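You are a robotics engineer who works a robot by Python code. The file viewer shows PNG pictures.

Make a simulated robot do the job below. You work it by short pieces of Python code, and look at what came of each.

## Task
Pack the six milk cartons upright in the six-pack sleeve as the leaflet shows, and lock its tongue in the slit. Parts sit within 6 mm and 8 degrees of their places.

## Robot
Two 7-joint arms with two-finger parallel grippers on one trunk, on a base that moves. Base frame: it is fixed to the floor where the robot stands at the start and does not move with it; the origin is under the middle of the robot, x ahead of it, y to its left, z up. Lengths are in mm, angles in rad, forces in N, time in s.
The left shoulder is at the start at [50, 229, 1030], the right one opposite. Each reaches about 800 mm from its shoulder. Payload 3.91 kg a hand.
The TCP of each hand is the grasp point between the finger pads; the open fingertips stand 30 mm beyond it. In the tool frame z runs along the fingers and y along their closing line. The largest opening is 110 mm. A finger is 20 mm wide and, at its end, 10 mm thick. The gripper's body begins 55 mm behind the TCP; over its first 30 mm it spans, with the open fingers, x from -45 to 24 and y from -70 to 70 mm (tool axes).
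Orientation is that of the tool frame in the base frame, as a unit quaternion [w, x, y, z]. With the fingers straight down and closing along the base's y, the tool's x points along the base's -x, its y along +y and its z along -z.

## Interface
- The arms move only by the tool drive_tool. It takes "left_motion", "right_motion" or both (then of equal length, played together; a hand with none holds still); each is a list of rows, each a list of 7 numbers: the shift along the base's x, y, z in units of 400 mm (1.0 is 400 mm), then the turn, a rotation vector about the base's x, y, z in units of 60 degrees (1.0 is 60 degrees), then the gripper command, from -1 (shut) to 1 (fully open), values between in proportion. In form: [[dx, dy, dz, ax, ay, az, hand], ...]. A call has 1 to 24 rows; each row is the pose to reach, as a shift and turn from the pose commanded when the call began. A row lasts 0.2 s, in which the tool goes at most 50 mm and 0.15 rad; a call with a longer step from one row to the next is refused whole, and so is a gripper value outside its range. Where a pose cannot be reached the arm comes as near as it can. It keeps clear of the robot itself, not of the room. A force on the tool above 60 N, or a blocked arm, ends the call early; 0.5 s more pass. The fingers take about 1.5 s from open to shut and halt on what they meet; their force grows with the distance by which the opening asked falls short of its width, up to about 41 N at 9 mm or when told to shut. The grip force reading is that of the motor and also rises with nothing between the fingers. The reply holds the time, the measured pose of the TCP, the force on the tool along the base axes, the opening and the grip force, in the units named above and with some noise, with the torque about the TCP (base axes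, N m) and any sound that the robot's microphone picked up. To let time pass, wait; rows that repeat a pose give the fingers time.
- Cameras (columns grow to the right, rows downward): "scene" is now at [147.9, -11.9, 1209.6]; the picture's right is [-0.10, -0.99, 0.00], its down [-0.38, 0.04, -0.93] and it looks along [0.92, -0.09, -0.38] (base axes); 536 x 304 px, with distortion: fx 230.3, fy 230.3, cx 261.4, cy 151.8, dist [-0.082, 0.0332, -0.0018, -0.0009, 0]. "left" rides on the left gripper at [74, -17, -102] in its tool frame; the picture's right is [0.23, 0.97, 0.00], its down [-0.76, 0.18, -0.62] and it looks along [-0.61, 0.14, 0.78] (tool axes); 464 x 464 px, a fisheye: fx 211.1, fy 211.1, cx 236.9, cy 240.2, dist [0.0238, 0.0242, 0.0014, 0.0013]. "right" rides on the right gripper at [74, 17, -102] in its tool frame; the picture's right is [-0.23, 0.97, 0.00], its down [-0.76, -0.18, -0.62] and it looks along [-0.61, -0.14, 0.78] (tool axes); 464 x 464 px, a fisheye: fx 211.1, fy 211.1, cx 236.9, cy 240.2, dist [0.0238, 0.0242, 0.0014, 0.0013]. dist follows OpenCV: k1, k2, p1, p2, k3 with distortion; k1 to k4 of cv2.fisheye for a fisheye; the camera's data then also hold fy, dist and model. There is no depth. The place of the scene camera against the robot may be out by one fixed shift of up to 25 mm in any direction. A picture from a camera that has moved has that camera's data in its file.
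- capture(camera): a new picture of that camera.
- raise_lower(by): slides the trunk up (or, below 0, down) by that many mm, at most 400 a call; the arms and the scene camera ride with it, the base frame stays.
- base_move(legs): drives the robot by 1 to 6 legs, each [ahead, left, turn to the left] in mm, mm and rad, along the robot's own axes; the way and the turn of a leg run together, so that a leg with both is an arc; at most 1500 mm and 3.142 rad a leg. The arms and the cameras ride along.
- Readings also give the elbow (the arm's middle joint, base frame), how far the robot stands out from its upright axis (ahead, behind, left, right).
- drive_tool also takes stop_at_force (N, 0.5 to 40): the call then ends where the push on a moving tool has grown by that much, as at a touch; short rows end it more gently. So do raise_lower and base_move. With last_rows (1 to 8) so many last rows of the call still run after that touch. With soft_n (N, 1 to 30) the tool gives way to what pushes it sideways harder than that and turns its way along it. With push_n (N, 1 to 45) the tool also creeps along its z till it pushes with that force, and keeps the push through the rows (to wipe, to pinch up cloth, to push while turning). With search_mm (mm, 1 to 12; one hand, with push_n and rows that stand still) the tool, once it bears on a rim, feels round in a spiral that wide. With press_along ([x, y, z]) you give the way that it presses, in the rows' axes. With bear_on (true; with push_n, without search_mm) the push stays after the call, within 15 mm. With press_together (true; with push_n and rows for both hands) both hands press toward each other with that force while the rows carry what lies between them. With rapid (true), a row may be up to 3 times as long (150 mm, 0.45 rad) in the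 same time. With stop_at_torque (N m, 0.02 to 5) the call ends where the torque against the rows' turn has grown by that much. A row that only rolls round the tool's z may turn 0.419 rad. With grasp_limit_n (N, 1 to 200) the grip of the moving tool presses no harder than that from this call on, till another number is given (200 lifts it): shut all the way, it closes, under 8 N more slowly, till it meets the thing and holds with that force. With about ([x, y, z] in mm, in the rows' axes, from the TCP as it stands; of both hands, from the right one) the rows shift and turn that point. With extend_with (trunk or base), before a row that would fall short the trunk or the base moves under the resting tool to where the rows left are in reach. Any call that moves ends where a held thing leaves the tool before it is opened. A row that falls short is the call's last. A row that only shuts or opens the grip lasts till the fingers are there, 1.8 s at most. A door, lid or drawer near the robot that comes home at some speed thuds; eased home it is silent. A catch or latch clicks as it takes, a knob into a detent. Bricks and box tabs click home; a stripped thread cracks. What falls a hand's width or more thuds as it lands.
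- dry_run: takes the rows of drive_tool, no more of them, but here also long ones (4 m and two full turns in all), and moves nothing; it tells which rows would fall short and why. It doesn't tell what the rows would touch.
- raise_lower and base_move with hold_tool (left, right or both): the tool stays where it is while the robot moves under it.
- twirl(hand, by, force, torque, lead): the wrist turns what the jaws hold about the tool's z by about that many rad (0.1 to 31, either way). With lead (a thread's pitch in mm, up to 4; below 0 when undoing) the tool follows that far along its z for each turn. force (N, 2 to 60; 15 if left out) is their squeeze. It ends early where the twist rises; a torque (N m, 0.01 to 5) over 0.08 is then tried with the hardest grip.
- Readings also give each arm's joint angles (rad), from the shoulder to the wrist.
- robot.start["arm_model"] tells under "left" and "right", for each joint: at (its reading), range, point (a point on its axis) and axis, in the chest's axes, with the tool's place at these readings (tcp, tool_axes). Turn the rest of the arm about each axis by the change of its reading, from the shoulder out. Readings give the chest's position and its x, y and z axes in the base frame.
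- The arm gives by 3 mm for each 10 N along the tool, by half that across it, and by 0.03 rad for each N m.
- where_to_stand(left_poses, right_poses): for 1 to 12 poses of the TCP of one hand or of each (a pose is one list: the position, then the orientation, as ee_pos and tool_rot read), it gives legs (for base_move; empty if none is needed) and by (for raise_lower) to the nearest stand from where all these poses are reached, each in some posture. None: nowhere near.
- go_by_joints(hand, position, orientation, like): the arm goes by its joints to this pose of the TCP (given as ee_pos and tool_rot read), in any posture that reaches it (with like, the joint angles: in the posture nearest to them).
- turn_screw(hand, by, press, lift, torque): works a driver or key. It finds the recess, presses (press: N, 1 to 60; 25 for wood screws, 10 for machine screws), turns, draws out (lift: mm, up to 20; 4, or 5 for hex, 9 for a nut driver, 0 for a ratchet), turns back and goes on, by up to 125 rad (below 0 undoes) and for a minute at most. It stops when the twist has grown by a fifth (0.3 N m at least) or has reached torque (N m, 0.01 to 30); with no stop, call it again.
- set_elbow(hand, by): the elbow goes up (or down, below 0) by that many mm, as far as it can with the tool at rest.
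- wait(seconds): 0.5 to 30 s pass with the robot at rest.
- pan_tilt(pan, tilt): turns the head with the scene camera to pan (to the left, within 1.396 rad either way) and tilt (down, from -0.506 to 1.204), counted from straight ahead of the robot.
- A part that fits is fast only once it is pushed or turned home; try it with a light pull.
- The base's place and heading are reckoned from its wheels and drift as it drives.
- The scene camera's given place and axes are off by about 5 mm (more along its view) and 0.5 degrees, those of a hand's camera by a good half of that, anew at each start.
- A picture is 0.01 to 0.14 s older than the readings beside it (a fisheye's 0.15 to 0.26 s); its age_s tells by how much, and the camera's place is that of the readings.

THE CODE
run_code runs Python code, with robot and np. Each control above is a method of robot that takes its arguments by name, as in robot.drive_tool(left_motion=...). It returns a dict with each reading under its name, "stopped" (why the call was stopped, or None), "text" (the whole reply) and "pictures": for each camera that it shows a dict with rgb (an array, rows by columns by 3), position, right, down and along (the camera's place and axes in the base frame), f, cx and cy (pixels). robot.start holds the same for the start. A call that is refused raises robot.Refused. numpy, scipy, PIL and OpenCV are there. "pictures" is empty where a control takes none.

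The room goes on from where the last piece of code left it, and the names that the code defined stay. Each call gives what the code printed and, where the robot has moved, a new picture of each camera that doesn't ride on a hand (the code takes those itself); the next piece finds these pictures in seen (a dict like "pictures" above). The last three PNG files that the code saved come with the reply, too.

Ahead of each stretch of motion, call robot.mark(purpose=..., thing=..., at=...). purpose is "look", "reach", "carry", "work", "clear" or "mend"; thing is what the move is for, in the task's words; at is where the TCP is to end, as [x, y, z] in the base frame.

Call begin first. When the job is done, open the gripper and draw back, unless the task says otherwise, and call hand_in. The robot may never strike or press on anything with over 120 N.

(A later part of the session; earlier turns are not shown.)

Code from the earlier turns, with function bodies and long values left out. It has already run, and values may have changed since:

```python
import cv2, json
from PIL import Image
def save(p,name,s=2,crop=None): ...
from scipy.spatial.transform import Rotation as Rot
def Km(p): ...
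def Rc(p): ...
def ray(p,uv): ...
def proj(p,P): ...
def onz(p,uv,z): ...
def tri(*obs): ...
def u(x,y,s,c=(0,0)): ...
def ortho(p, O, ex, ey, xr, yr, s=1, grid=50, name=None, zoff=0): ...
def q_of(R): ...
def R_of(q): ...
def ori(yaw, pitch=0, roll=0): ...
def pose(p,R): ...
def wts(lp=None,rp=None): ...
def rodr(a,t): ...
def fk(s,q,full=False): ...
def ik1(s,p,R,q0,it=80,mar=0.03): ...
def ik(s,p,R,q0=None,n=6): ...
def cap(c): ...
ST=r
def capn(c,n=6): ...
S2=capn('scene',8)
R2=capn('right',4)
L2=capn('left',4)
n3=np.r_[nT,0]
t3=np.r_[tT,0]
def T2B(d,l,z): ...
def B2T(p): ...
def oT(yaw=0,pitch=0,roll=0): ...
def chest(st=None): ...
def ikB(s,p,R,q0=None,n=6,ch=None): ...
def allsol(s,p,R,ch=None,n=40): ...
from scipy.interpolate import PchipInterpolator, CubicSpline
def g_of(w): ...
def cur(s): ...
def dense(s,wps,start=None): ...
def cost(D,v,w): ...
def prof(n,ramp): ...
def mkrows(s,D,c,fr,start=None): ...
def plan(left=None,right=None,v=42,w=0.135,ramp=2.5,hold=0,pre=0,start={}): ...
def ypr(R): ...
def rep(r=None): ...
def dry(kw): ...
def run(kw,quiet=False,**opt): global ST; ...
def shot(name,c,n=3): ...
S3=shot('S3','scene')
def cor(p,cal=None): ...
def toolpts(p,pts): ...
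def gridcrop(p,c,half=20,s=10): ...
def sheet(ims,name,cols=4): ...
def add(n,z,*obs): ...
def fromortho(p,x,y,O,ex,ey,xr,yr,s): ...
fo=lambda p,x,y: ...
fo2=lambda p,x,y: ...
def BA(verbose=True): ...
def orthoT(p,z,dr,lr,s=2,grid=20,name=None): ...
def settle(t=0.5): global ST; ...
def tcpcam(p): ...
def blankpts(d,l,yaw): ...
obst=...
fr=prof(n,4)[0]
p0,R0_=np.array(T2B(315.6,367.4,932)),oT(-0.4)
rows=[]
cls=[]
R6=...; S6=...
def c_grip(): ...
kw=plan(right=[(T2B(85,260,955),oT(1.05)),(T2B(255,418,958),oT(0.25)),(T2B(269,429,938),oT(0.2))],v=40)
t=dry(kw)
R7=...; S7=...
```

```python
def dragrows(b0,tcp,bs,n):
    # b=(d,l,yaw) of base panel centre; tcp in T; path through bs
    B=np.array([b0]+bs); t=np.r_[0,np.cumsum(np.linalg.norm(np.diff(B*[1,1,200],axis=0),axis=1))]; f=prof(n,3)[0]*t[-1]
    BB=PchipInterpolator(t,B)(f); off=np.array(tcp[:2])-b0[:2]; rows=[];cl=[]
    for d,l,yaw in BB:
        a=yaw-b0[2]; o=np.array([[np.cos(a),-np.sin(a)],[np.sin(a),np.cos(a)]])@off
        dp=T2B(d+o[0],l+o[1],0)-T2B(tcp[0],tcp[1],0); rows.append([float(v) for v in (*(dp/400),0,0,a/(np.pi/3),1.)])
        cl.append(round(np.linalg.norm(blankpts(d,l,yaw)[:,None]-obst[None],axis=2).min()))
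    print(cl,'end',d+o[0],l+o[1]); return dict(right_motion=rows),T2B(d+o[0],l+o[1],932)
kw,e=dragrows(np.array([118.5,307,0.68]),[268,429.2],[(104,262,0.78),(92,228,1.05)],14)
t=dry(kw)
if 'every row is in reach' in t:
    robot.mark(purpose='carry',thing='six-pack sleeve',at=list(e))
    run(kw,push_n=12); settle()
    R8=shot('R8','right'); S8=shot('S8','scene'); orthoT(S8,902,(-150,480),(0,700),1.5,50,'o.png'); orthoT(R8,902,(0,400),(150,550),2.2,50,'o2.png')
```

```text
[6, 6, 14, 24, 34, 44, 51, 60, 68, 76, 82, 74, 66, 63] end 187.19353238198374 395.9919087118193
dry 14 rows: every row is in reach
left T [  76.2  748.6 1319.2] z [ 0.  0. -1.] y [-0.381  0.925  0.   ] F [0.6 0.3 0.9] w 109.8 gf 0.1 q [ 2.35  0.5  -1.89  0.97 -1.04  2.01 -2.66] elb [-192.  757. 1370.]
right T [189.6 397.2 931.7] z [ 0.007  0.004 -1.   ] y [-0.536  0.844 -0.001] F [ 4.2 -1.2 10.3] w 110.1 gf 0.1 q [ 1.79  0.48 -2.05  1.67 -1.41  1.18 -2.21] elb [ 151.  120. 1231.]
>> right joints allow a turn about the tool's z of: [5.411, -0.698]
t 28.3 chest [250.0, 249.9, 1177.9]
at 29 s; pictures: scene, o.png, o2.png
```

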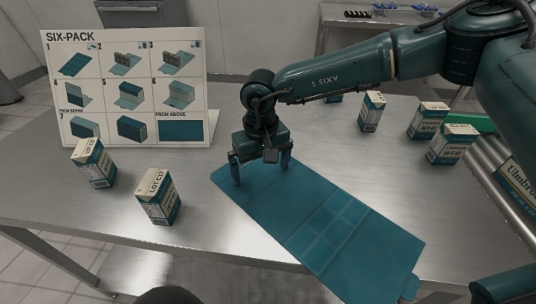

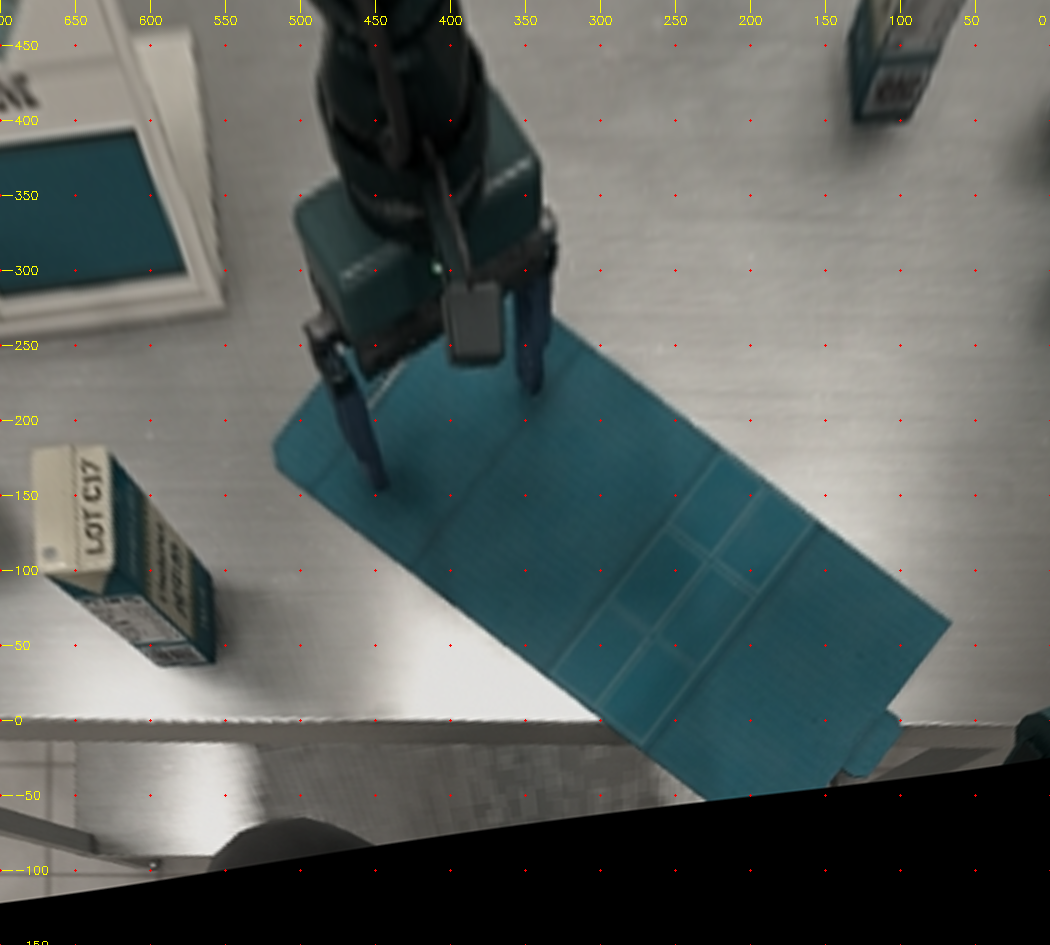

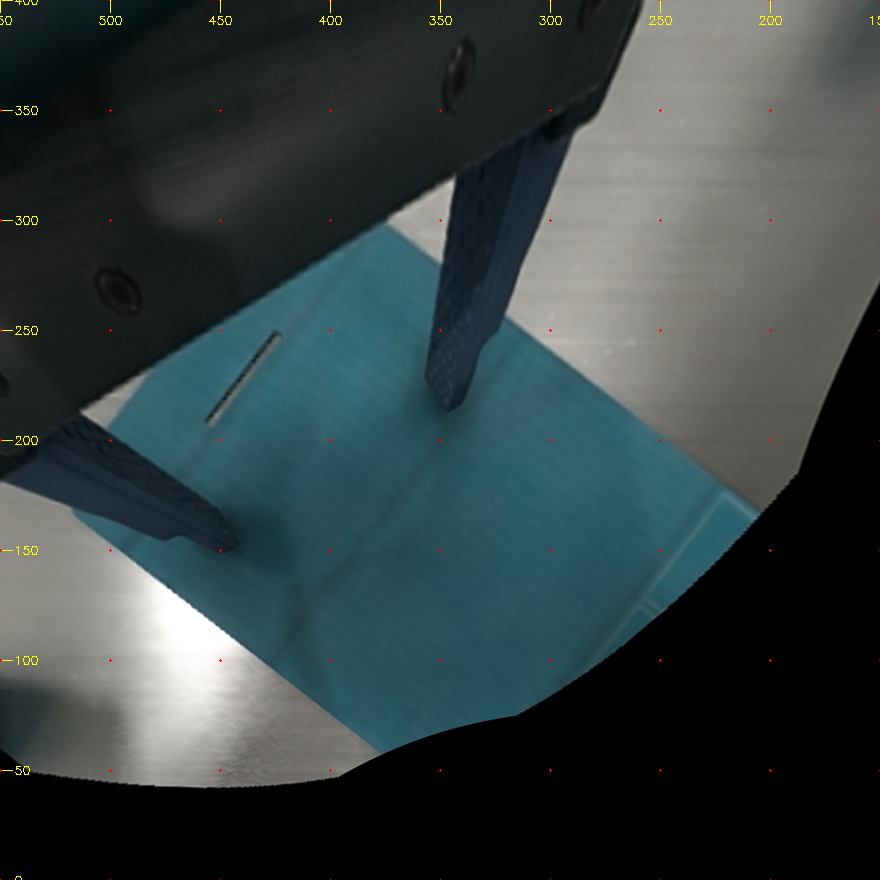

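```python
kw=plan(right=[(T2B(128,416,931.7),oT(0.57+0.36)),(T2B(68,422,931.7),oT(0.57+0.74))],v=14,w=0.1)
t=dry(kw)
if 'every row is in reach' in t:
    robot.mark(purpose='carry',thing='six-pack sleeve',at=list(T2B(68,422,932)))
    run(kw,push_n=5); settle()
    R9=shot('R9','right'); S9=shot('S9','scene'); orthoT(S9,902,(-150,380),(0,700),1.7,50,'o.png'); orthoT(R9,902,(-100,250),(150,600),2.2,50,'o2.png')
```

```text
dry 11 rows: every row is in reach
left T [  76.5  748.8 1319.1] z [ 0.  0. -1.] y [-0.381  0.925  0.   ] F [ 0.3  0.9 -0.7] w 109.8 gf 0.0 q [ 2.35  0.5  -1.89  0.97 -1.04  2.01 -2.66] elb [-192.  757. 1370.]
right T [ 65.7 421.6 932.7] z [ 0.002 -0.007 -1.   ] y [-0.969  0.247 -0.004] F [ 0.8 -1.3  3.7] w 110.0 gf 0.0 q [ 1.79  0.36 -1.99  1.98 -1.51  1.19 -2.52] elb [ 146.  158. 1233.]
>> right joints allow a turn about the tool's z of: [5.585, -0.349]
t 31.5 chest [250.4, 249.9, 1177.8]
at 32 s; pictures: scene, o.png, o2.png
```

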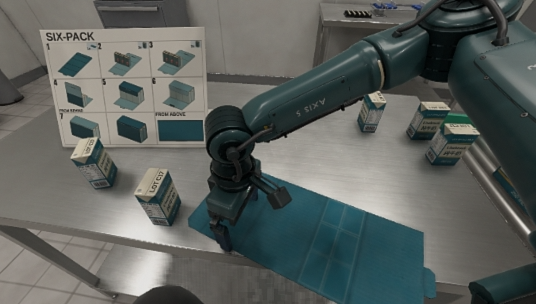

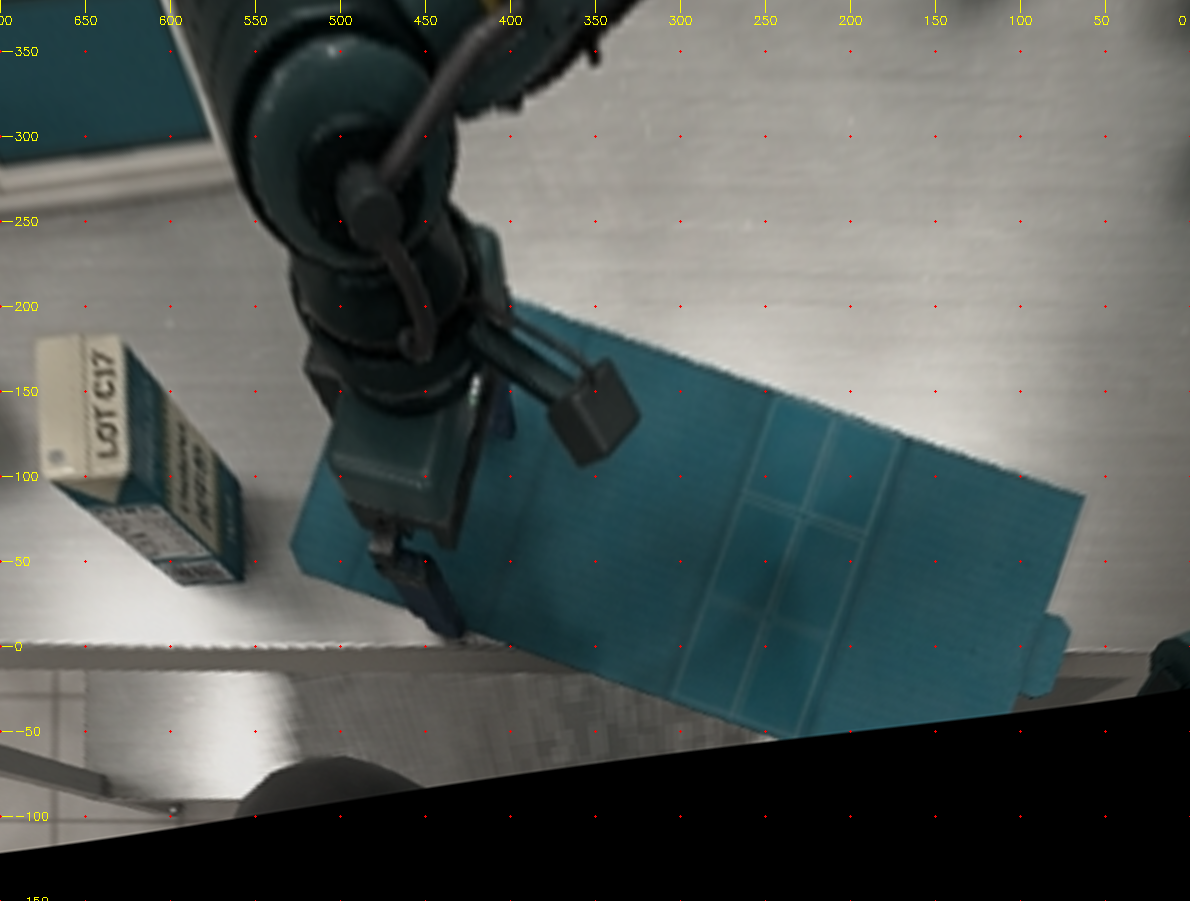

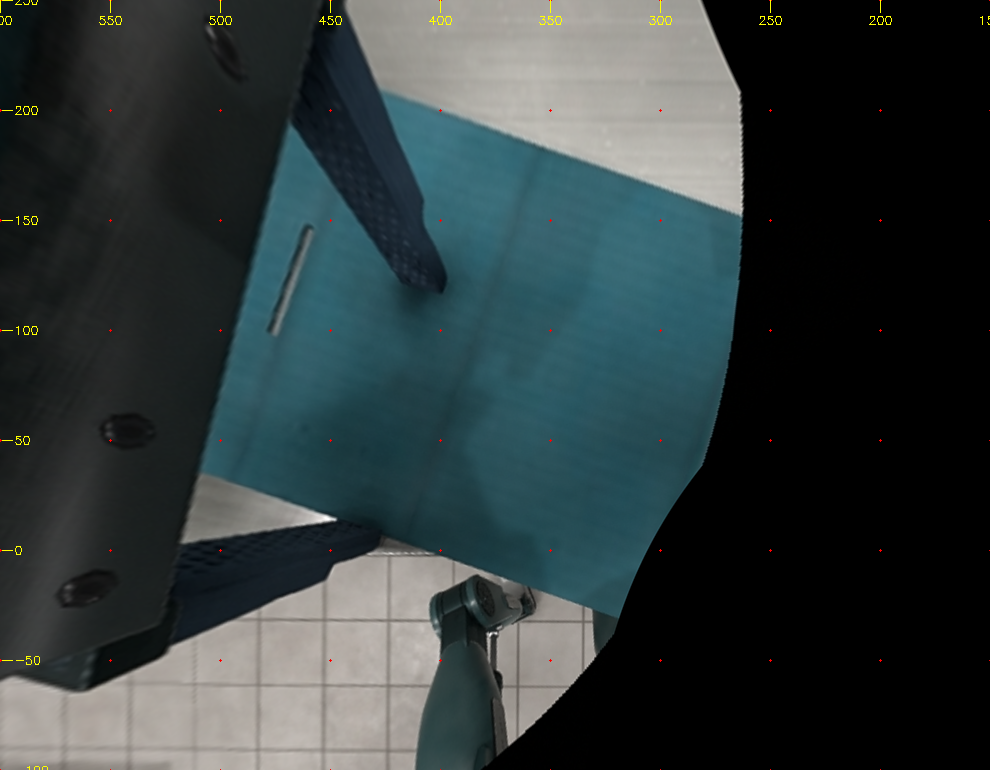

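```python
robot.mark(purpose='mend',thing='six-pack sleeve',at=list(T2B(129,479,932)))
kw=plan(right=[(T2B(72,426,946),oT(1.30)),(T2B(122,473,947),oT(1.24)),(T2B(129,479,936),oT(1.235))],v=25)
t=dry(kw)
if 'every row is in reach' in t:
    run(kw,quiet=True)
    run(dict(right_motion=[[0,0,0,0,0,0,1.]]*4),push_n=24); print(ST['right_torque'])
    R10=shot('R10','right'); orthoT(R10,902,(-50,300),(200,600),2.2,50,'o2.png')
```

```text
dry 6 rows: every row is in reach
left T [  75.1  748.8 1320.6] z [ 0.002  0.001 -1.   ] y [-0.381  0.925 -0.   ] F [ 0.6 -0.2  0.5] w 109.8 gf 0.0 q [ 2.35  0.5  -1.89  0.97 -1.04  2.01 -2.66] elb [-192.  757. 1370.]
right T [128.9 479.7 932.1] z [ 0.  0. -1.] y [-0.943  0.332  0.   ] F [-1.4 -5.2 23.5] w 110.1 gf 0.0 q [ 1.72  0.25 -1.94  1.6  -1.43  1.24 -2.68] elb [ 145.  197. 1217.]
>> right joints allow a turn about the tool's z of: [5.934, -0.349]
t 34.5 chest [249.2, 250.4, 1179.4]
[-0.11, 0.25, 0.02]
at 35 s; pictures: scene, o2.png
```

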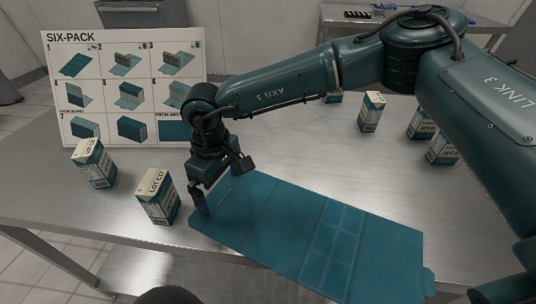

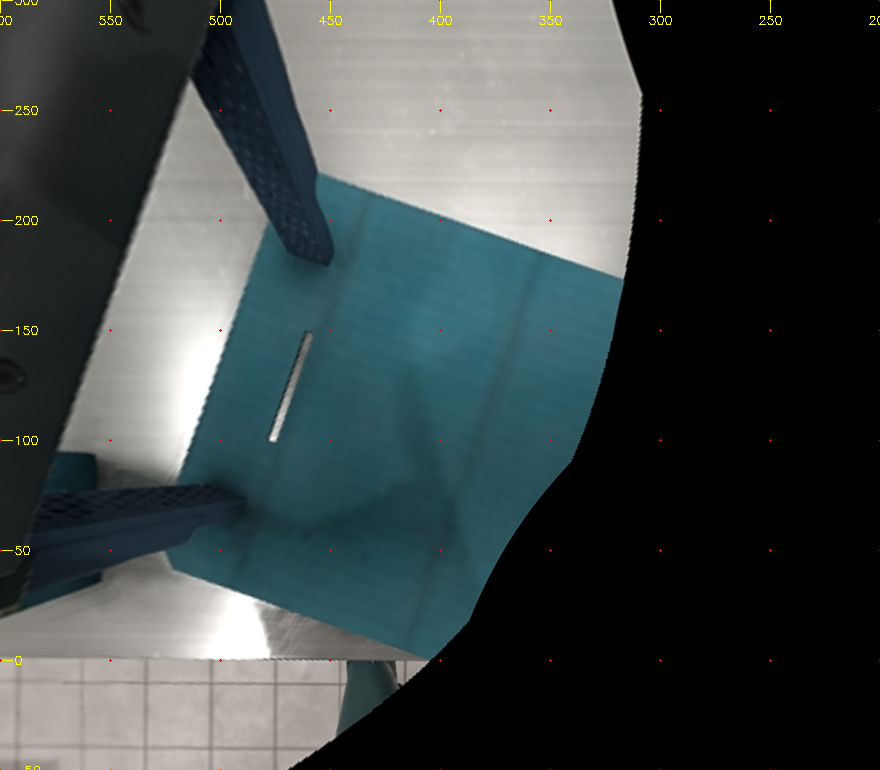

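```python
kw=plan(right=[(T2B(103,485,932.1),oT(1.235+0.17)),(T2B(78,486,932.1),oT(1.235+0.34))],v=5,w=0.03)
t=dry(kw)
if 'every row is in reach' in t:
    robot.mark(purpose='carry',thing='six-pack sleeve',at=list(T2B(78,486,932)))
    run(kw,push_n=24); settle()
    R11=shot('R11','right'); S11=shot('S11','scene'); orthoT(S11,902,(-150,380),(0,700),1.7,50,'o.png'); orthoT(R11,902,(-100,250),(150,600),2.2,50,'o2.png')
```

```text
dry 14 rows: every row is in reach
left T [  75.7  748.6 1319.5] z [ 0.  0. -1.] y [-0.381  0.925  0.   ] F [-0.2  0.2  0.1] w 109.8 gf 0.0 q [ 2.35  0.5  -1.89  0.97 -1.04  2.01 -2.66] elb [-192.  757. 1370.]
right T [ 83.1 487.5 931. ] z [-0.001  0.006 -1.   ] y [-1.     0.008  0.001] F [ 8.3 -0.2 24.4] w 109.7 gf 0.1 q [ 1.72  0.2  -1.92  1.71 -1.47  1.24 -2.85] elb [ 142.  207. 1216.]
>> right joints allow a turn about the tool's z of: [6.283, 0.0]
t 37.7 chest [250.6, 248.9, 1178.5]
at 38 s; pictures: scene, o.png, o2.png
```

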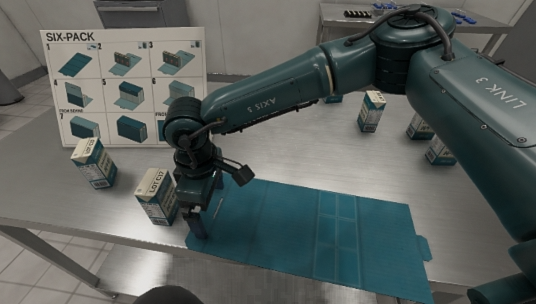

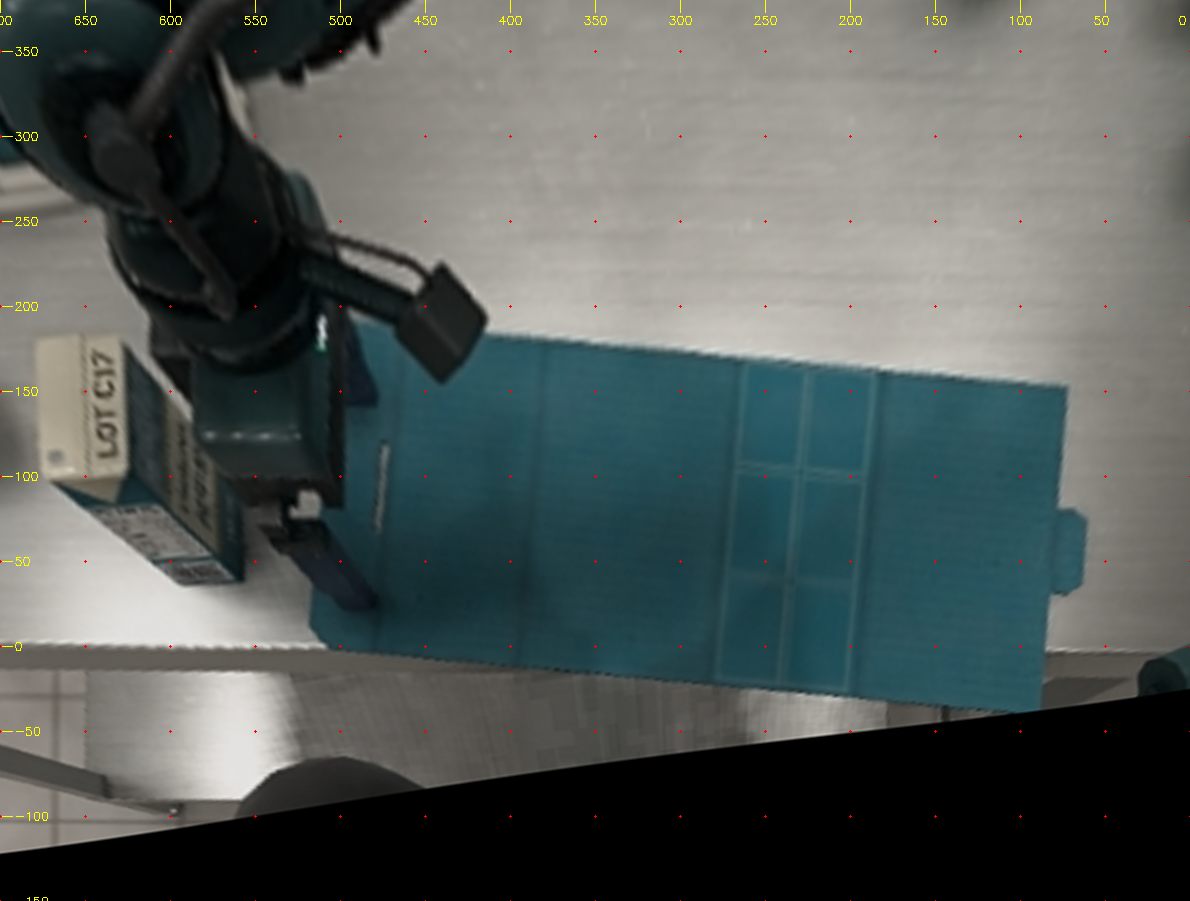

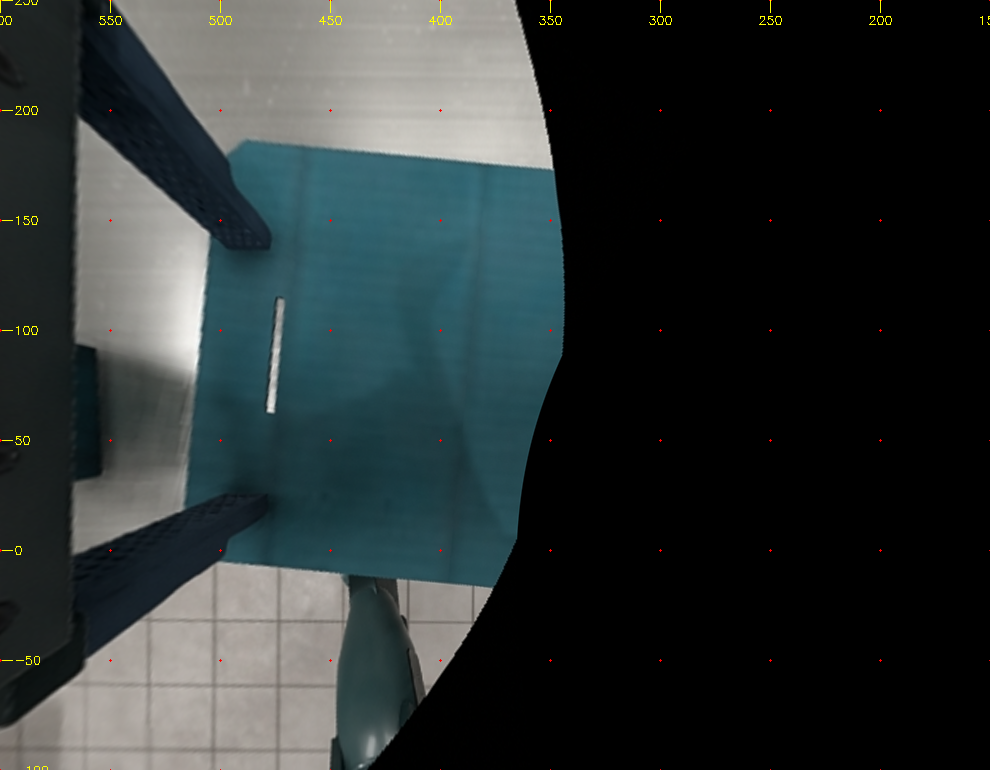

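```python
kw=plan(right=[(T2B(83.1-20,487.5,931),Rot.from_euler('z',0.105)*cur('right')[1])],v=4,w=0.025)
t=dry(kw)
robot.mark(purpose='carry',thing='six-pack sleeve',at=list(T2B(63,487,932)))
run(kw,push_n=24); settle()
R12=shot('R12','right'); S12=shot('S12','scene'); orthoT(S12,902,(-150,380),(0,700),1.7,50,'o.png'); orthoT(R12,902,(-100,250),(150,600),2.2,50,'o2.png')
```

```text
dry 7 rows: every row is in reach
left T [  75.8  749.  1319.4] z [ 0.  0. -1.] y [-0.381  0.925  0.   ] F [-0.1  0.4 -0.7] w 109.8 gf 0.0 q [ 2.35  0.5  -1.89  0.97 -1.04  2.01 -2.66] elb [-192.  757. 1370.]
right T [ 62.  486.2 932.6] z [-0.001  0.01  -1.   ] y [-0.995 -0.098  0.   ] F [ 8.6  1.2 22.4] w 108.9 gf 0.1 q [ 1.72  0.19 -1.91  1.76 -1.48  1.23 -2.89] elb [ 145.  209. 1216.]
>> right joints allow a turn about the tool's z of: [6.283, 0.0]
t 40.0 chest [250.8, 249.1, 1178.4]
at 41 s; pictures: scene, o.png, o2.png
```

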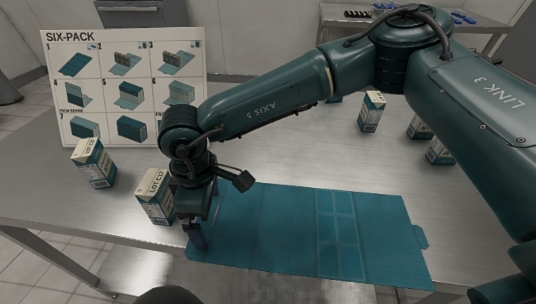

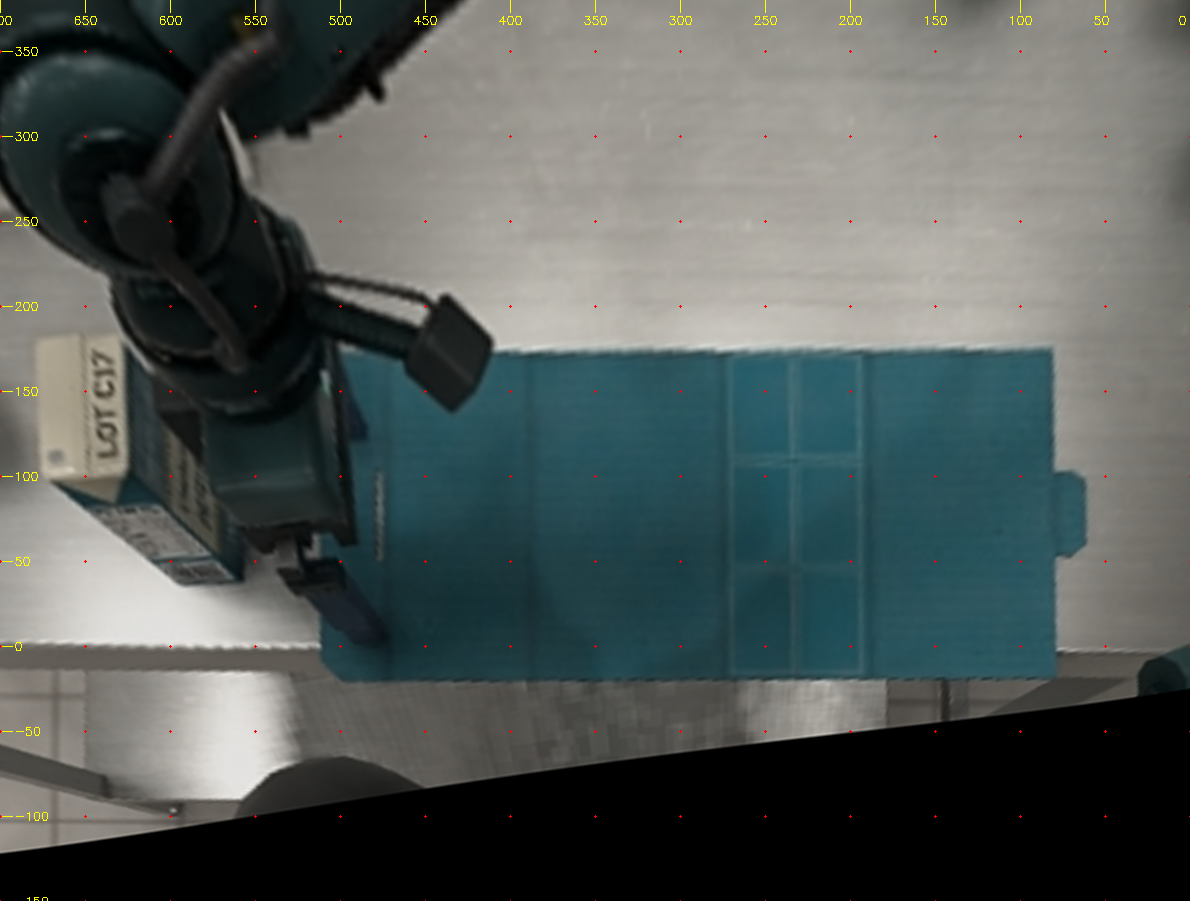

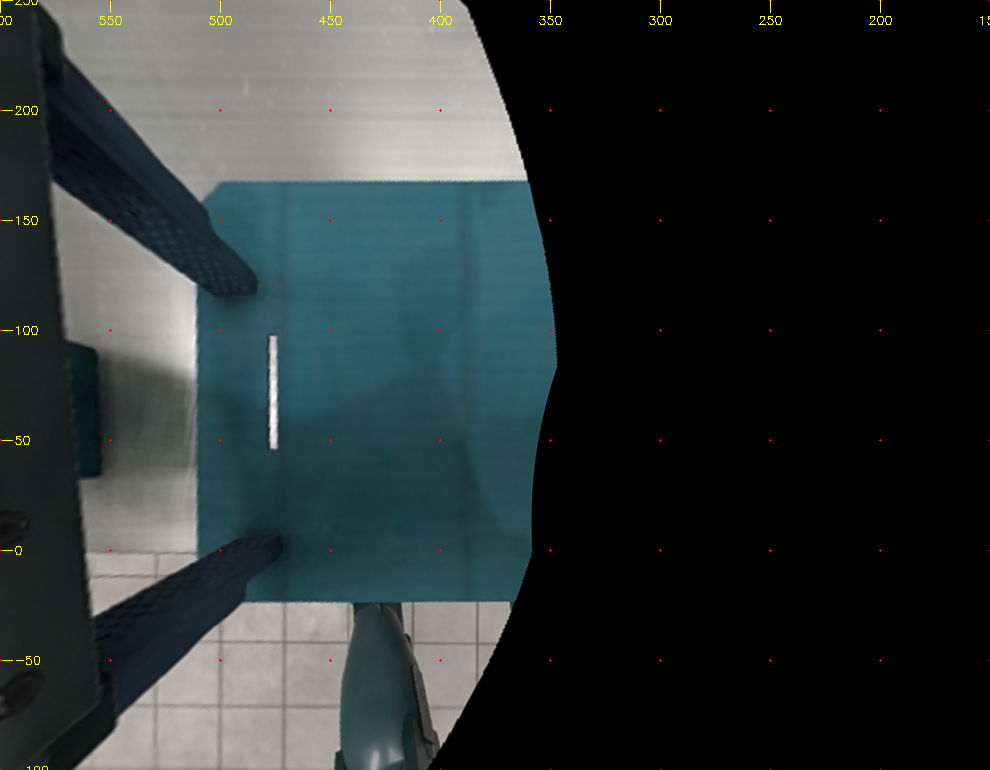

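```python
ZC=1007
sheet([orthoT(p,ZC,(270,640),(-110,260),2,50) for p in (S2,R2)],'o.png',2)
sheet([orthoT(p,ZC,(10,200),(520,830),2.2,20) for p in (S2,R2,L2,S12)],'o2.png',2)
sheet([orthoT(p,900.5,(270,640),(-110,260),2,50) for p in (S2,R2)],'o3.png',2)
```

```text
at 41 s; pictures: o.png, o2.png, o3.png
```

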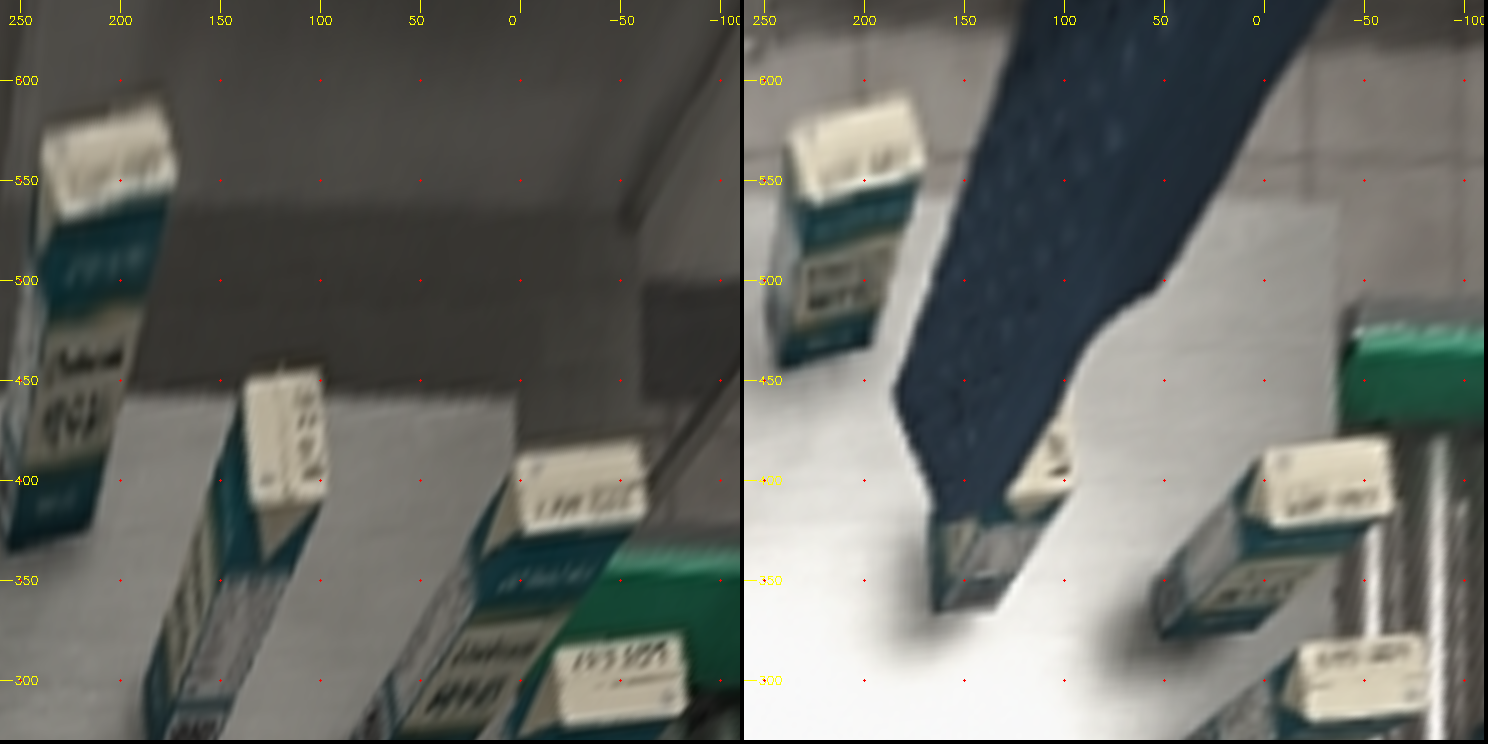

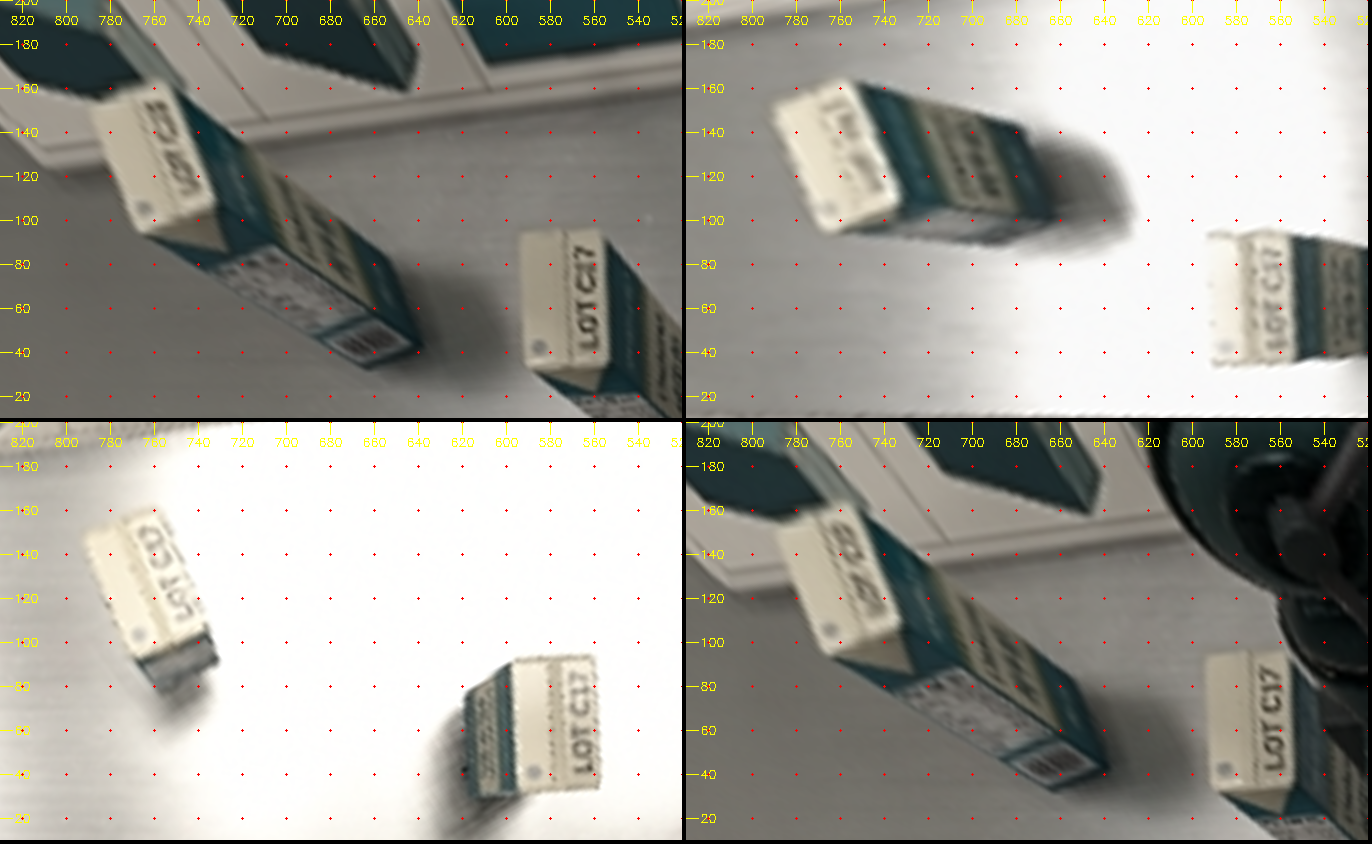

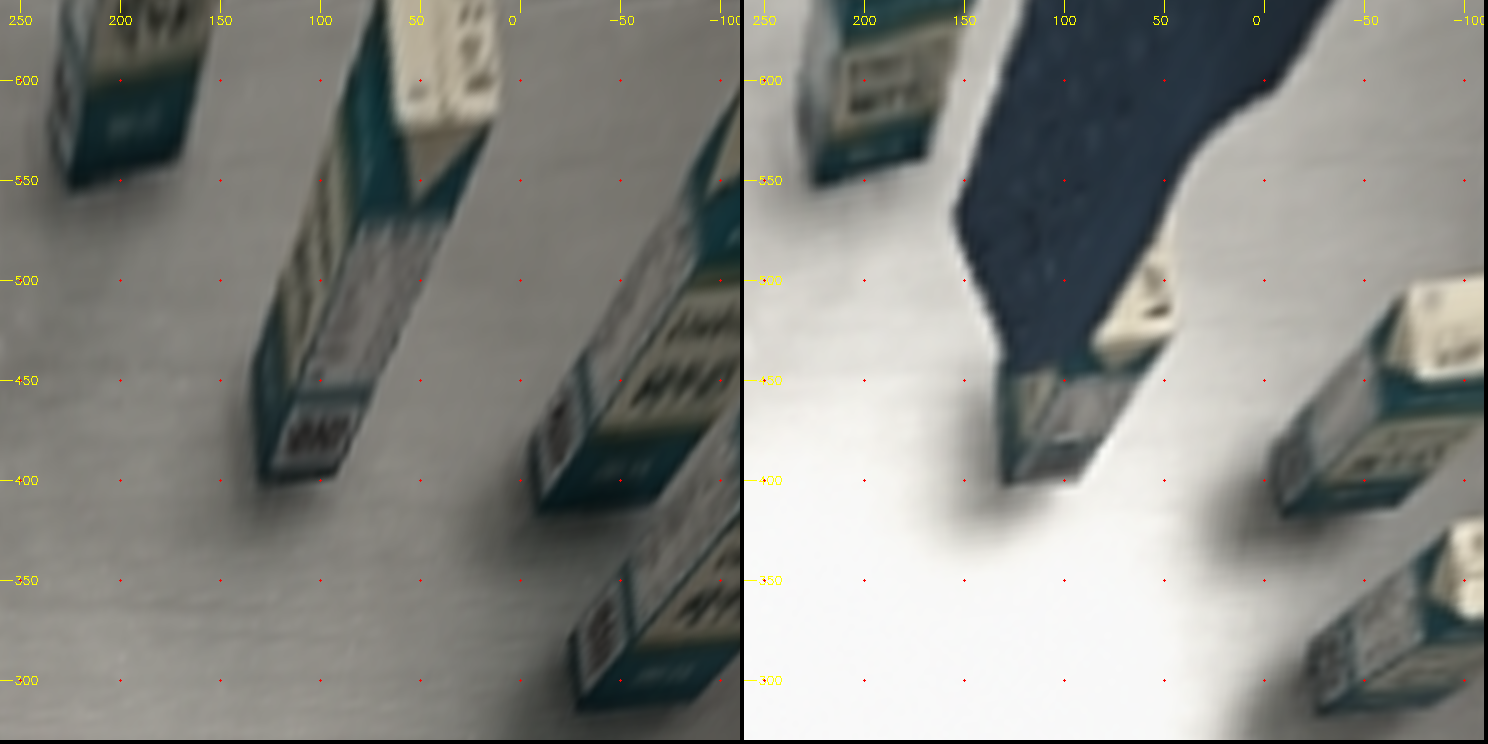

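```python
def cmdpose(s):
    p,R=cur(s); F=np.array(ST[s+'_contact_force']); z=R.as_matrix()[:,2]
    if np.linalg.norm(F)<2.5: return p,R
    return p-0.15*F-0.15*(F@z)*z,R
def zax(R): return R.as_matrix()[:,2]
def dirT(a): return np.cos(a)*n3+np.sin(a)*t3
CART=dict(L1=(65.5,577,0.03),L2=(130,762.5,0.40),R3=(431,112,0.07),R4=(573,201,0.25),R2=(405,-38,0.09),R1=(306,-57,0.09))
Rg=oT(0.25,0.85); Pg=T2B(573,201,978)-6*dirT(0.25); Ppre=Pg-75*zax(Rg)
robot.mark(purpose='reach',thing='milk carton',at=list(Pg))
kw=plan(right=[(T2B(66,480,975),oT(1.6),110),(T2B(280,270,1070),oT(0.75,0.45),100),(Ppre,Rg,92)],start={'right':cmdpose('right')})
t=dry(kw)
if 'every row is in reach' in t:
    run(kw); settle()
    R13=shot('R13','right'); S13=shot('S13','scene'); save(R13,'r.png',2); orthoT(R13,1003,(500,650),(120,280),4,20,'o.png');orthoT(S13,902,(-60,220),(30,560),2.5,20,'o2.png')
```

```text
dry 17 rows: every row is in reach
left T [  76.9  749.1 1320.4] z [ 0.  0. -1.] y [-0.381  0.925  0.   ] F [ 0.8 -0.1 -0.2] w 109.8 gf 0.1 q [ 2.35  0.5  -1.89  0.97 -1.04  2.01 -2.66] elb [-192.  757. 1370.]
right T [ 509.8  184.3 1023.4] z [ 0.723  0.184 -0.665] y [-0.255  0.967 -0.009] F [-0.1 -0.3  0.4] w 93.0 gf 0.0 q [ 1.69  0.92 -1.88  1.17 -1.88  0.65 -2.52] elb [ 120.   -7. 1196.]
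>> right joints allow a turn about the tool's z of: [5.76, -0.524]
t 44.5 chest [250.7, 250.1, 1179.2]
at 45 s; pictures: scene, r.png, o.png, o2.png
```

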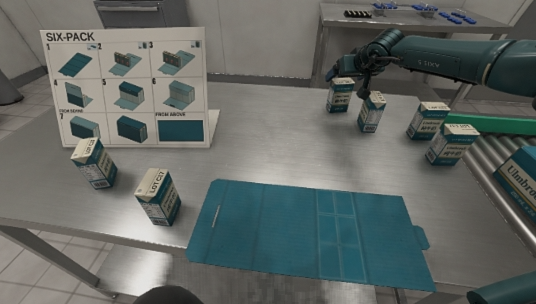

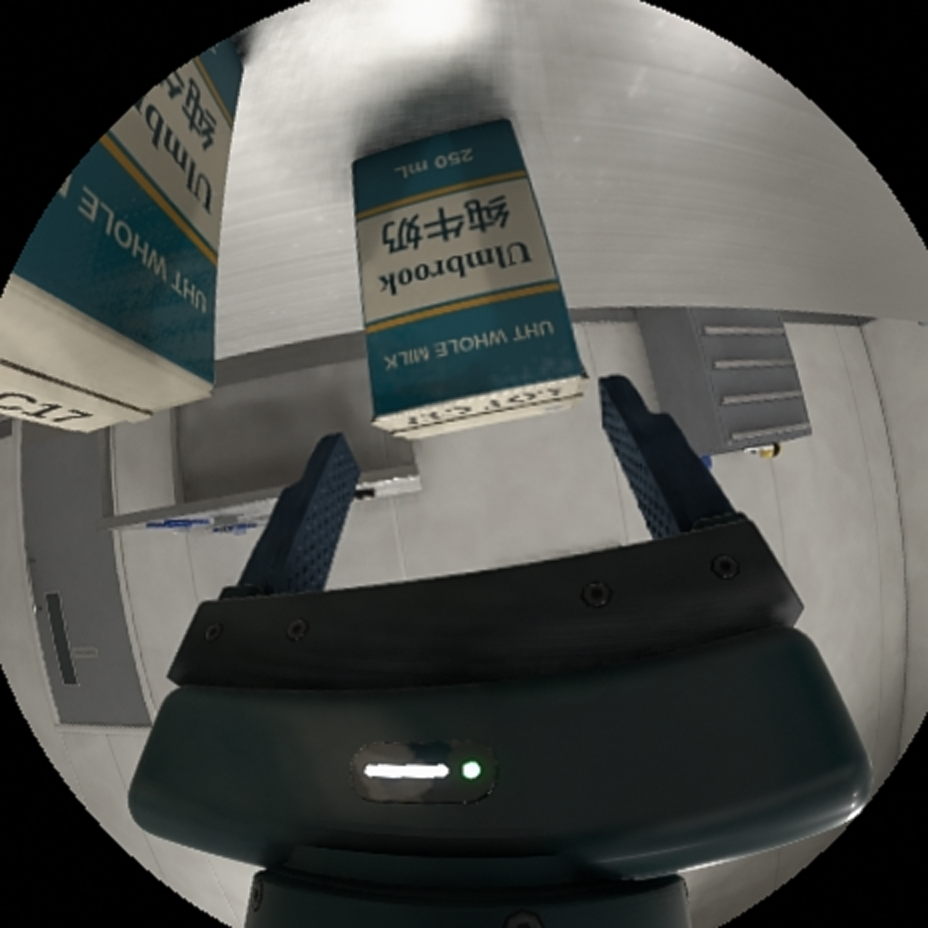

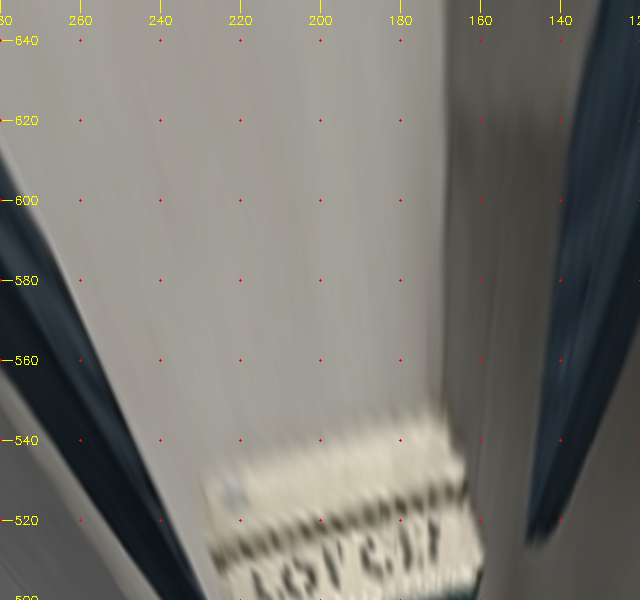

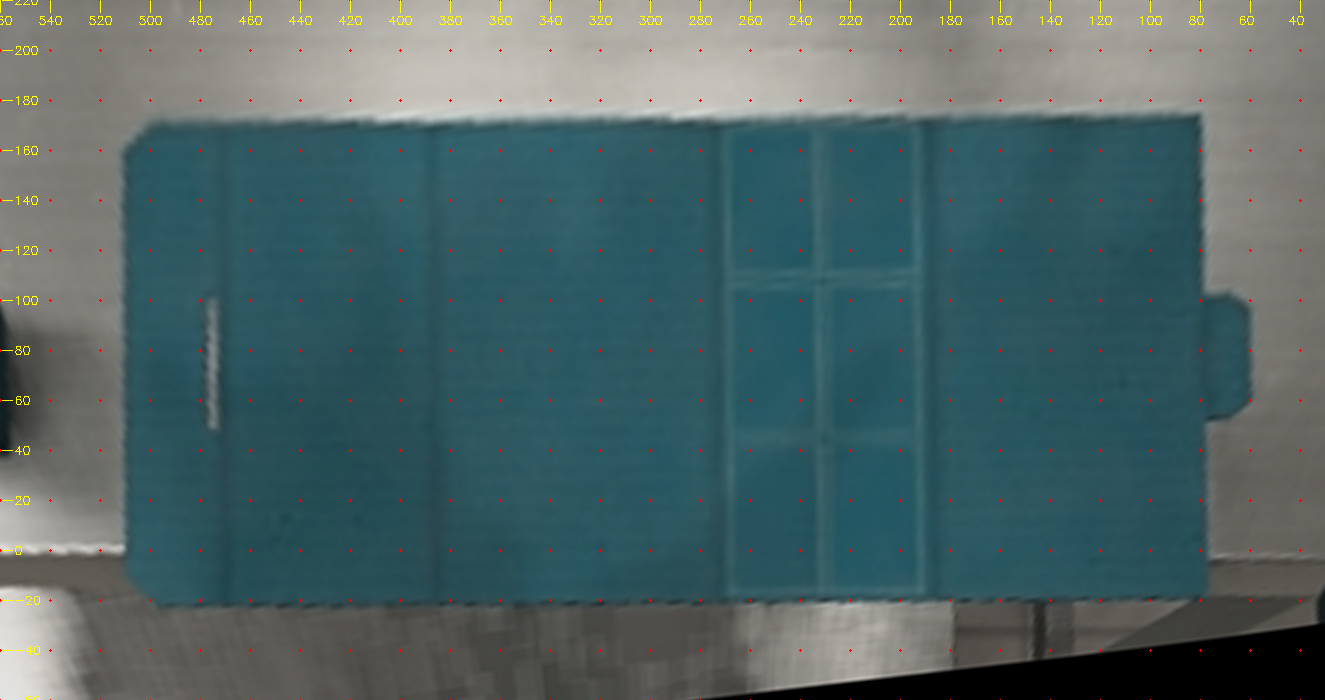

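```python
ZT=900.5
c=cor(R13); print(B2T(c['position']))
a=B2T(onz(c,u(353,160,2),ZT)); b=B2T(onz(c,u(511,118,2),ZT)); print(a,b,np.linalg.norm(a-b),np.arctan2(a[0]-b[0],b[1]-a[1]))
for P,uv in ((a,u(373,420,2)),(b,u(587,378,2))):
    zs=np.arange(960,1030,.25); e=np.linalg.norm(proj(c,np.array([T2B(P[0],P[1],z) for z in zs]))-uv,axis=1); print(zs[e.argmin()],e.min())
print([B2T(tri((c,uv),(cor(S2),uv2))[0]) for uv,uv2 in ((u(373,420,2),u(1047,223,3)),(u(587,378,2),u(990,226,3)))])
def drawbox(p,d,l,psi,z0,dims=(63,39.5,104),im=None,s=2,col=(255,0,0)):
    if im is None: im=cv2.resize(p['rgb'],None,fx=s,fy=s,interpolation=cv2.INTER_CUBIC)
    c=cor(p); A=dirT(psi)*dims[0]/2; B=dirT(psi+np.pi/2)*dims[1]/2; C=T2B(d,l,z0); V=[C+A+B,C+A-B,C-A-B,C-A+B]; H=np.array([0,0,dims[2]])
    for i in range(4):
        for P,Q in ((V[i],V[(i+1)%4]),(V[i]+H,V[(i+1)%4]+H),(V[i],V[i]+H)):
            uv=(proj(c,np.linspace(P,Q,12))+.5)*s-.5; cv2.polylines(im,[np.round(uv*16).astype(np.int32)],False,col,1,cv2.LINE_AA,4)
    return im
im=drawbox(R13,573,201,0.25+np.pi/2,ZT,s=2.5); drawbox(R13,431,112,0.07,ZT,im=im,s=2.5); Image.fromarray(im).save('r.png')
```

```text
[ 384.336  173.01  1033.562]
[503.558 161.815 900.5  ] [488.291 219.575 900.5  ] 59.743013155788525 0.2584118143270708
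1003.75 2.2127098238325
1004.0 0.6665805073081369
[array([646.615, 146.854, 966.7  ]), array([ 527.45 ,  234.292, 1001.1  ])]
at 45 s; pictures: r.png
```

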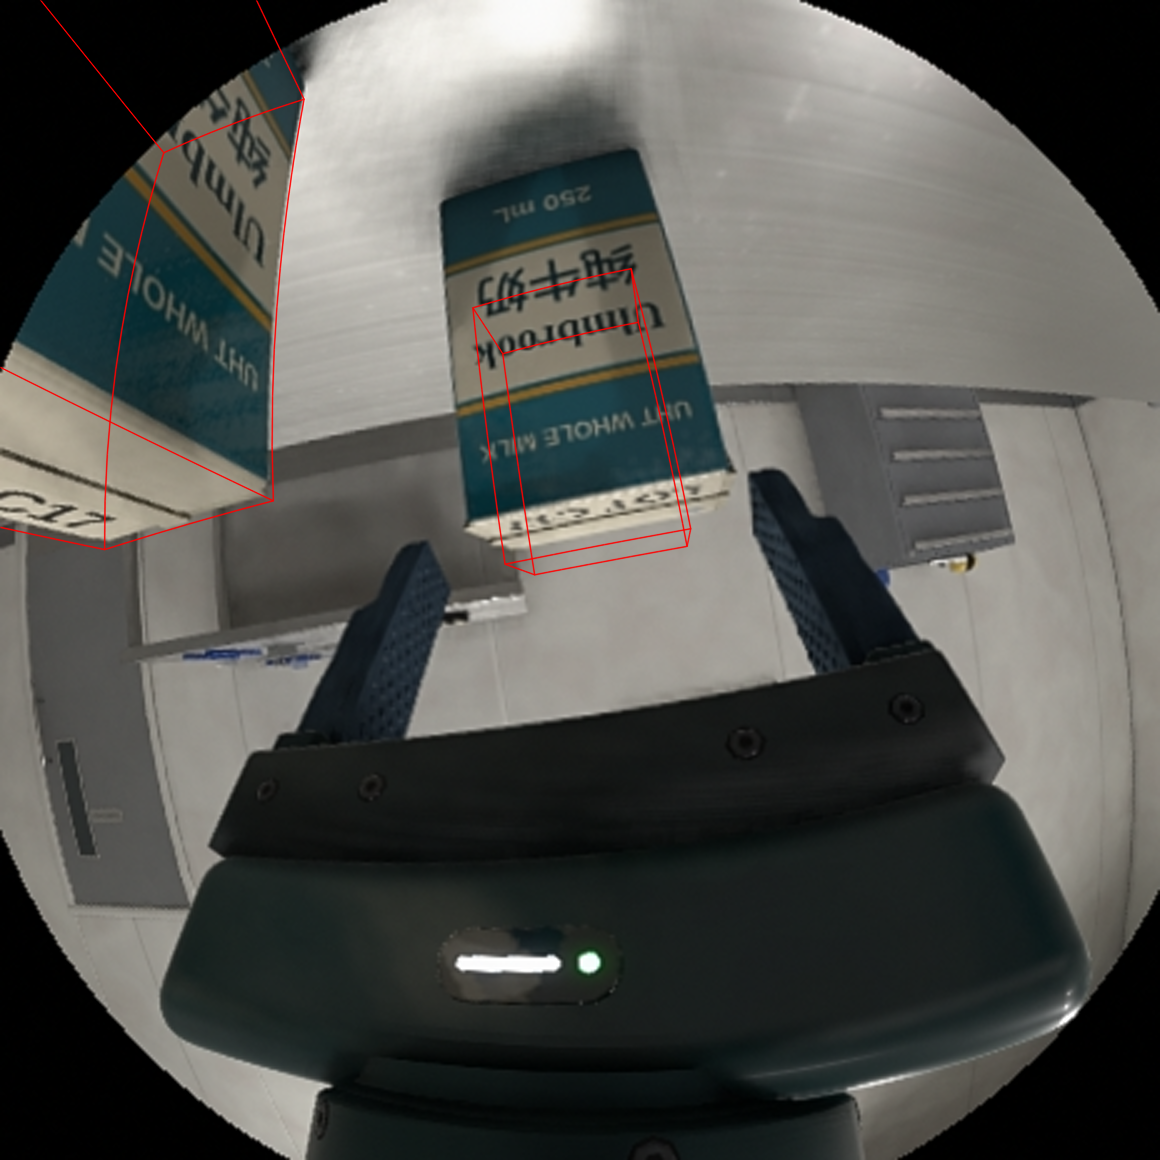

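```python
sheet([gridcrop(p,(350,95),40,5) for p in (S2,S3,S6,S7,S8,S9,S11,S12,S13)],'g.png',3)
sheet([orthoT(p,900.5,(370,640),(60,300),2,50) for p in (S2,S6,S13,R13,R6,R7)],'o3.png',3)
print(R13['position'],ST['right_ee_pos'],R13['along'],zax(cur('right')[1]))
```

```text
[ 815.3 -150.3 1036.9] [936.6, -184.6, 1023.1] [ 0.96  -0.271 -0.065] [ 0.739 -0.102 -0.665]
at 45 s; pictures: g.png, o3.png
```

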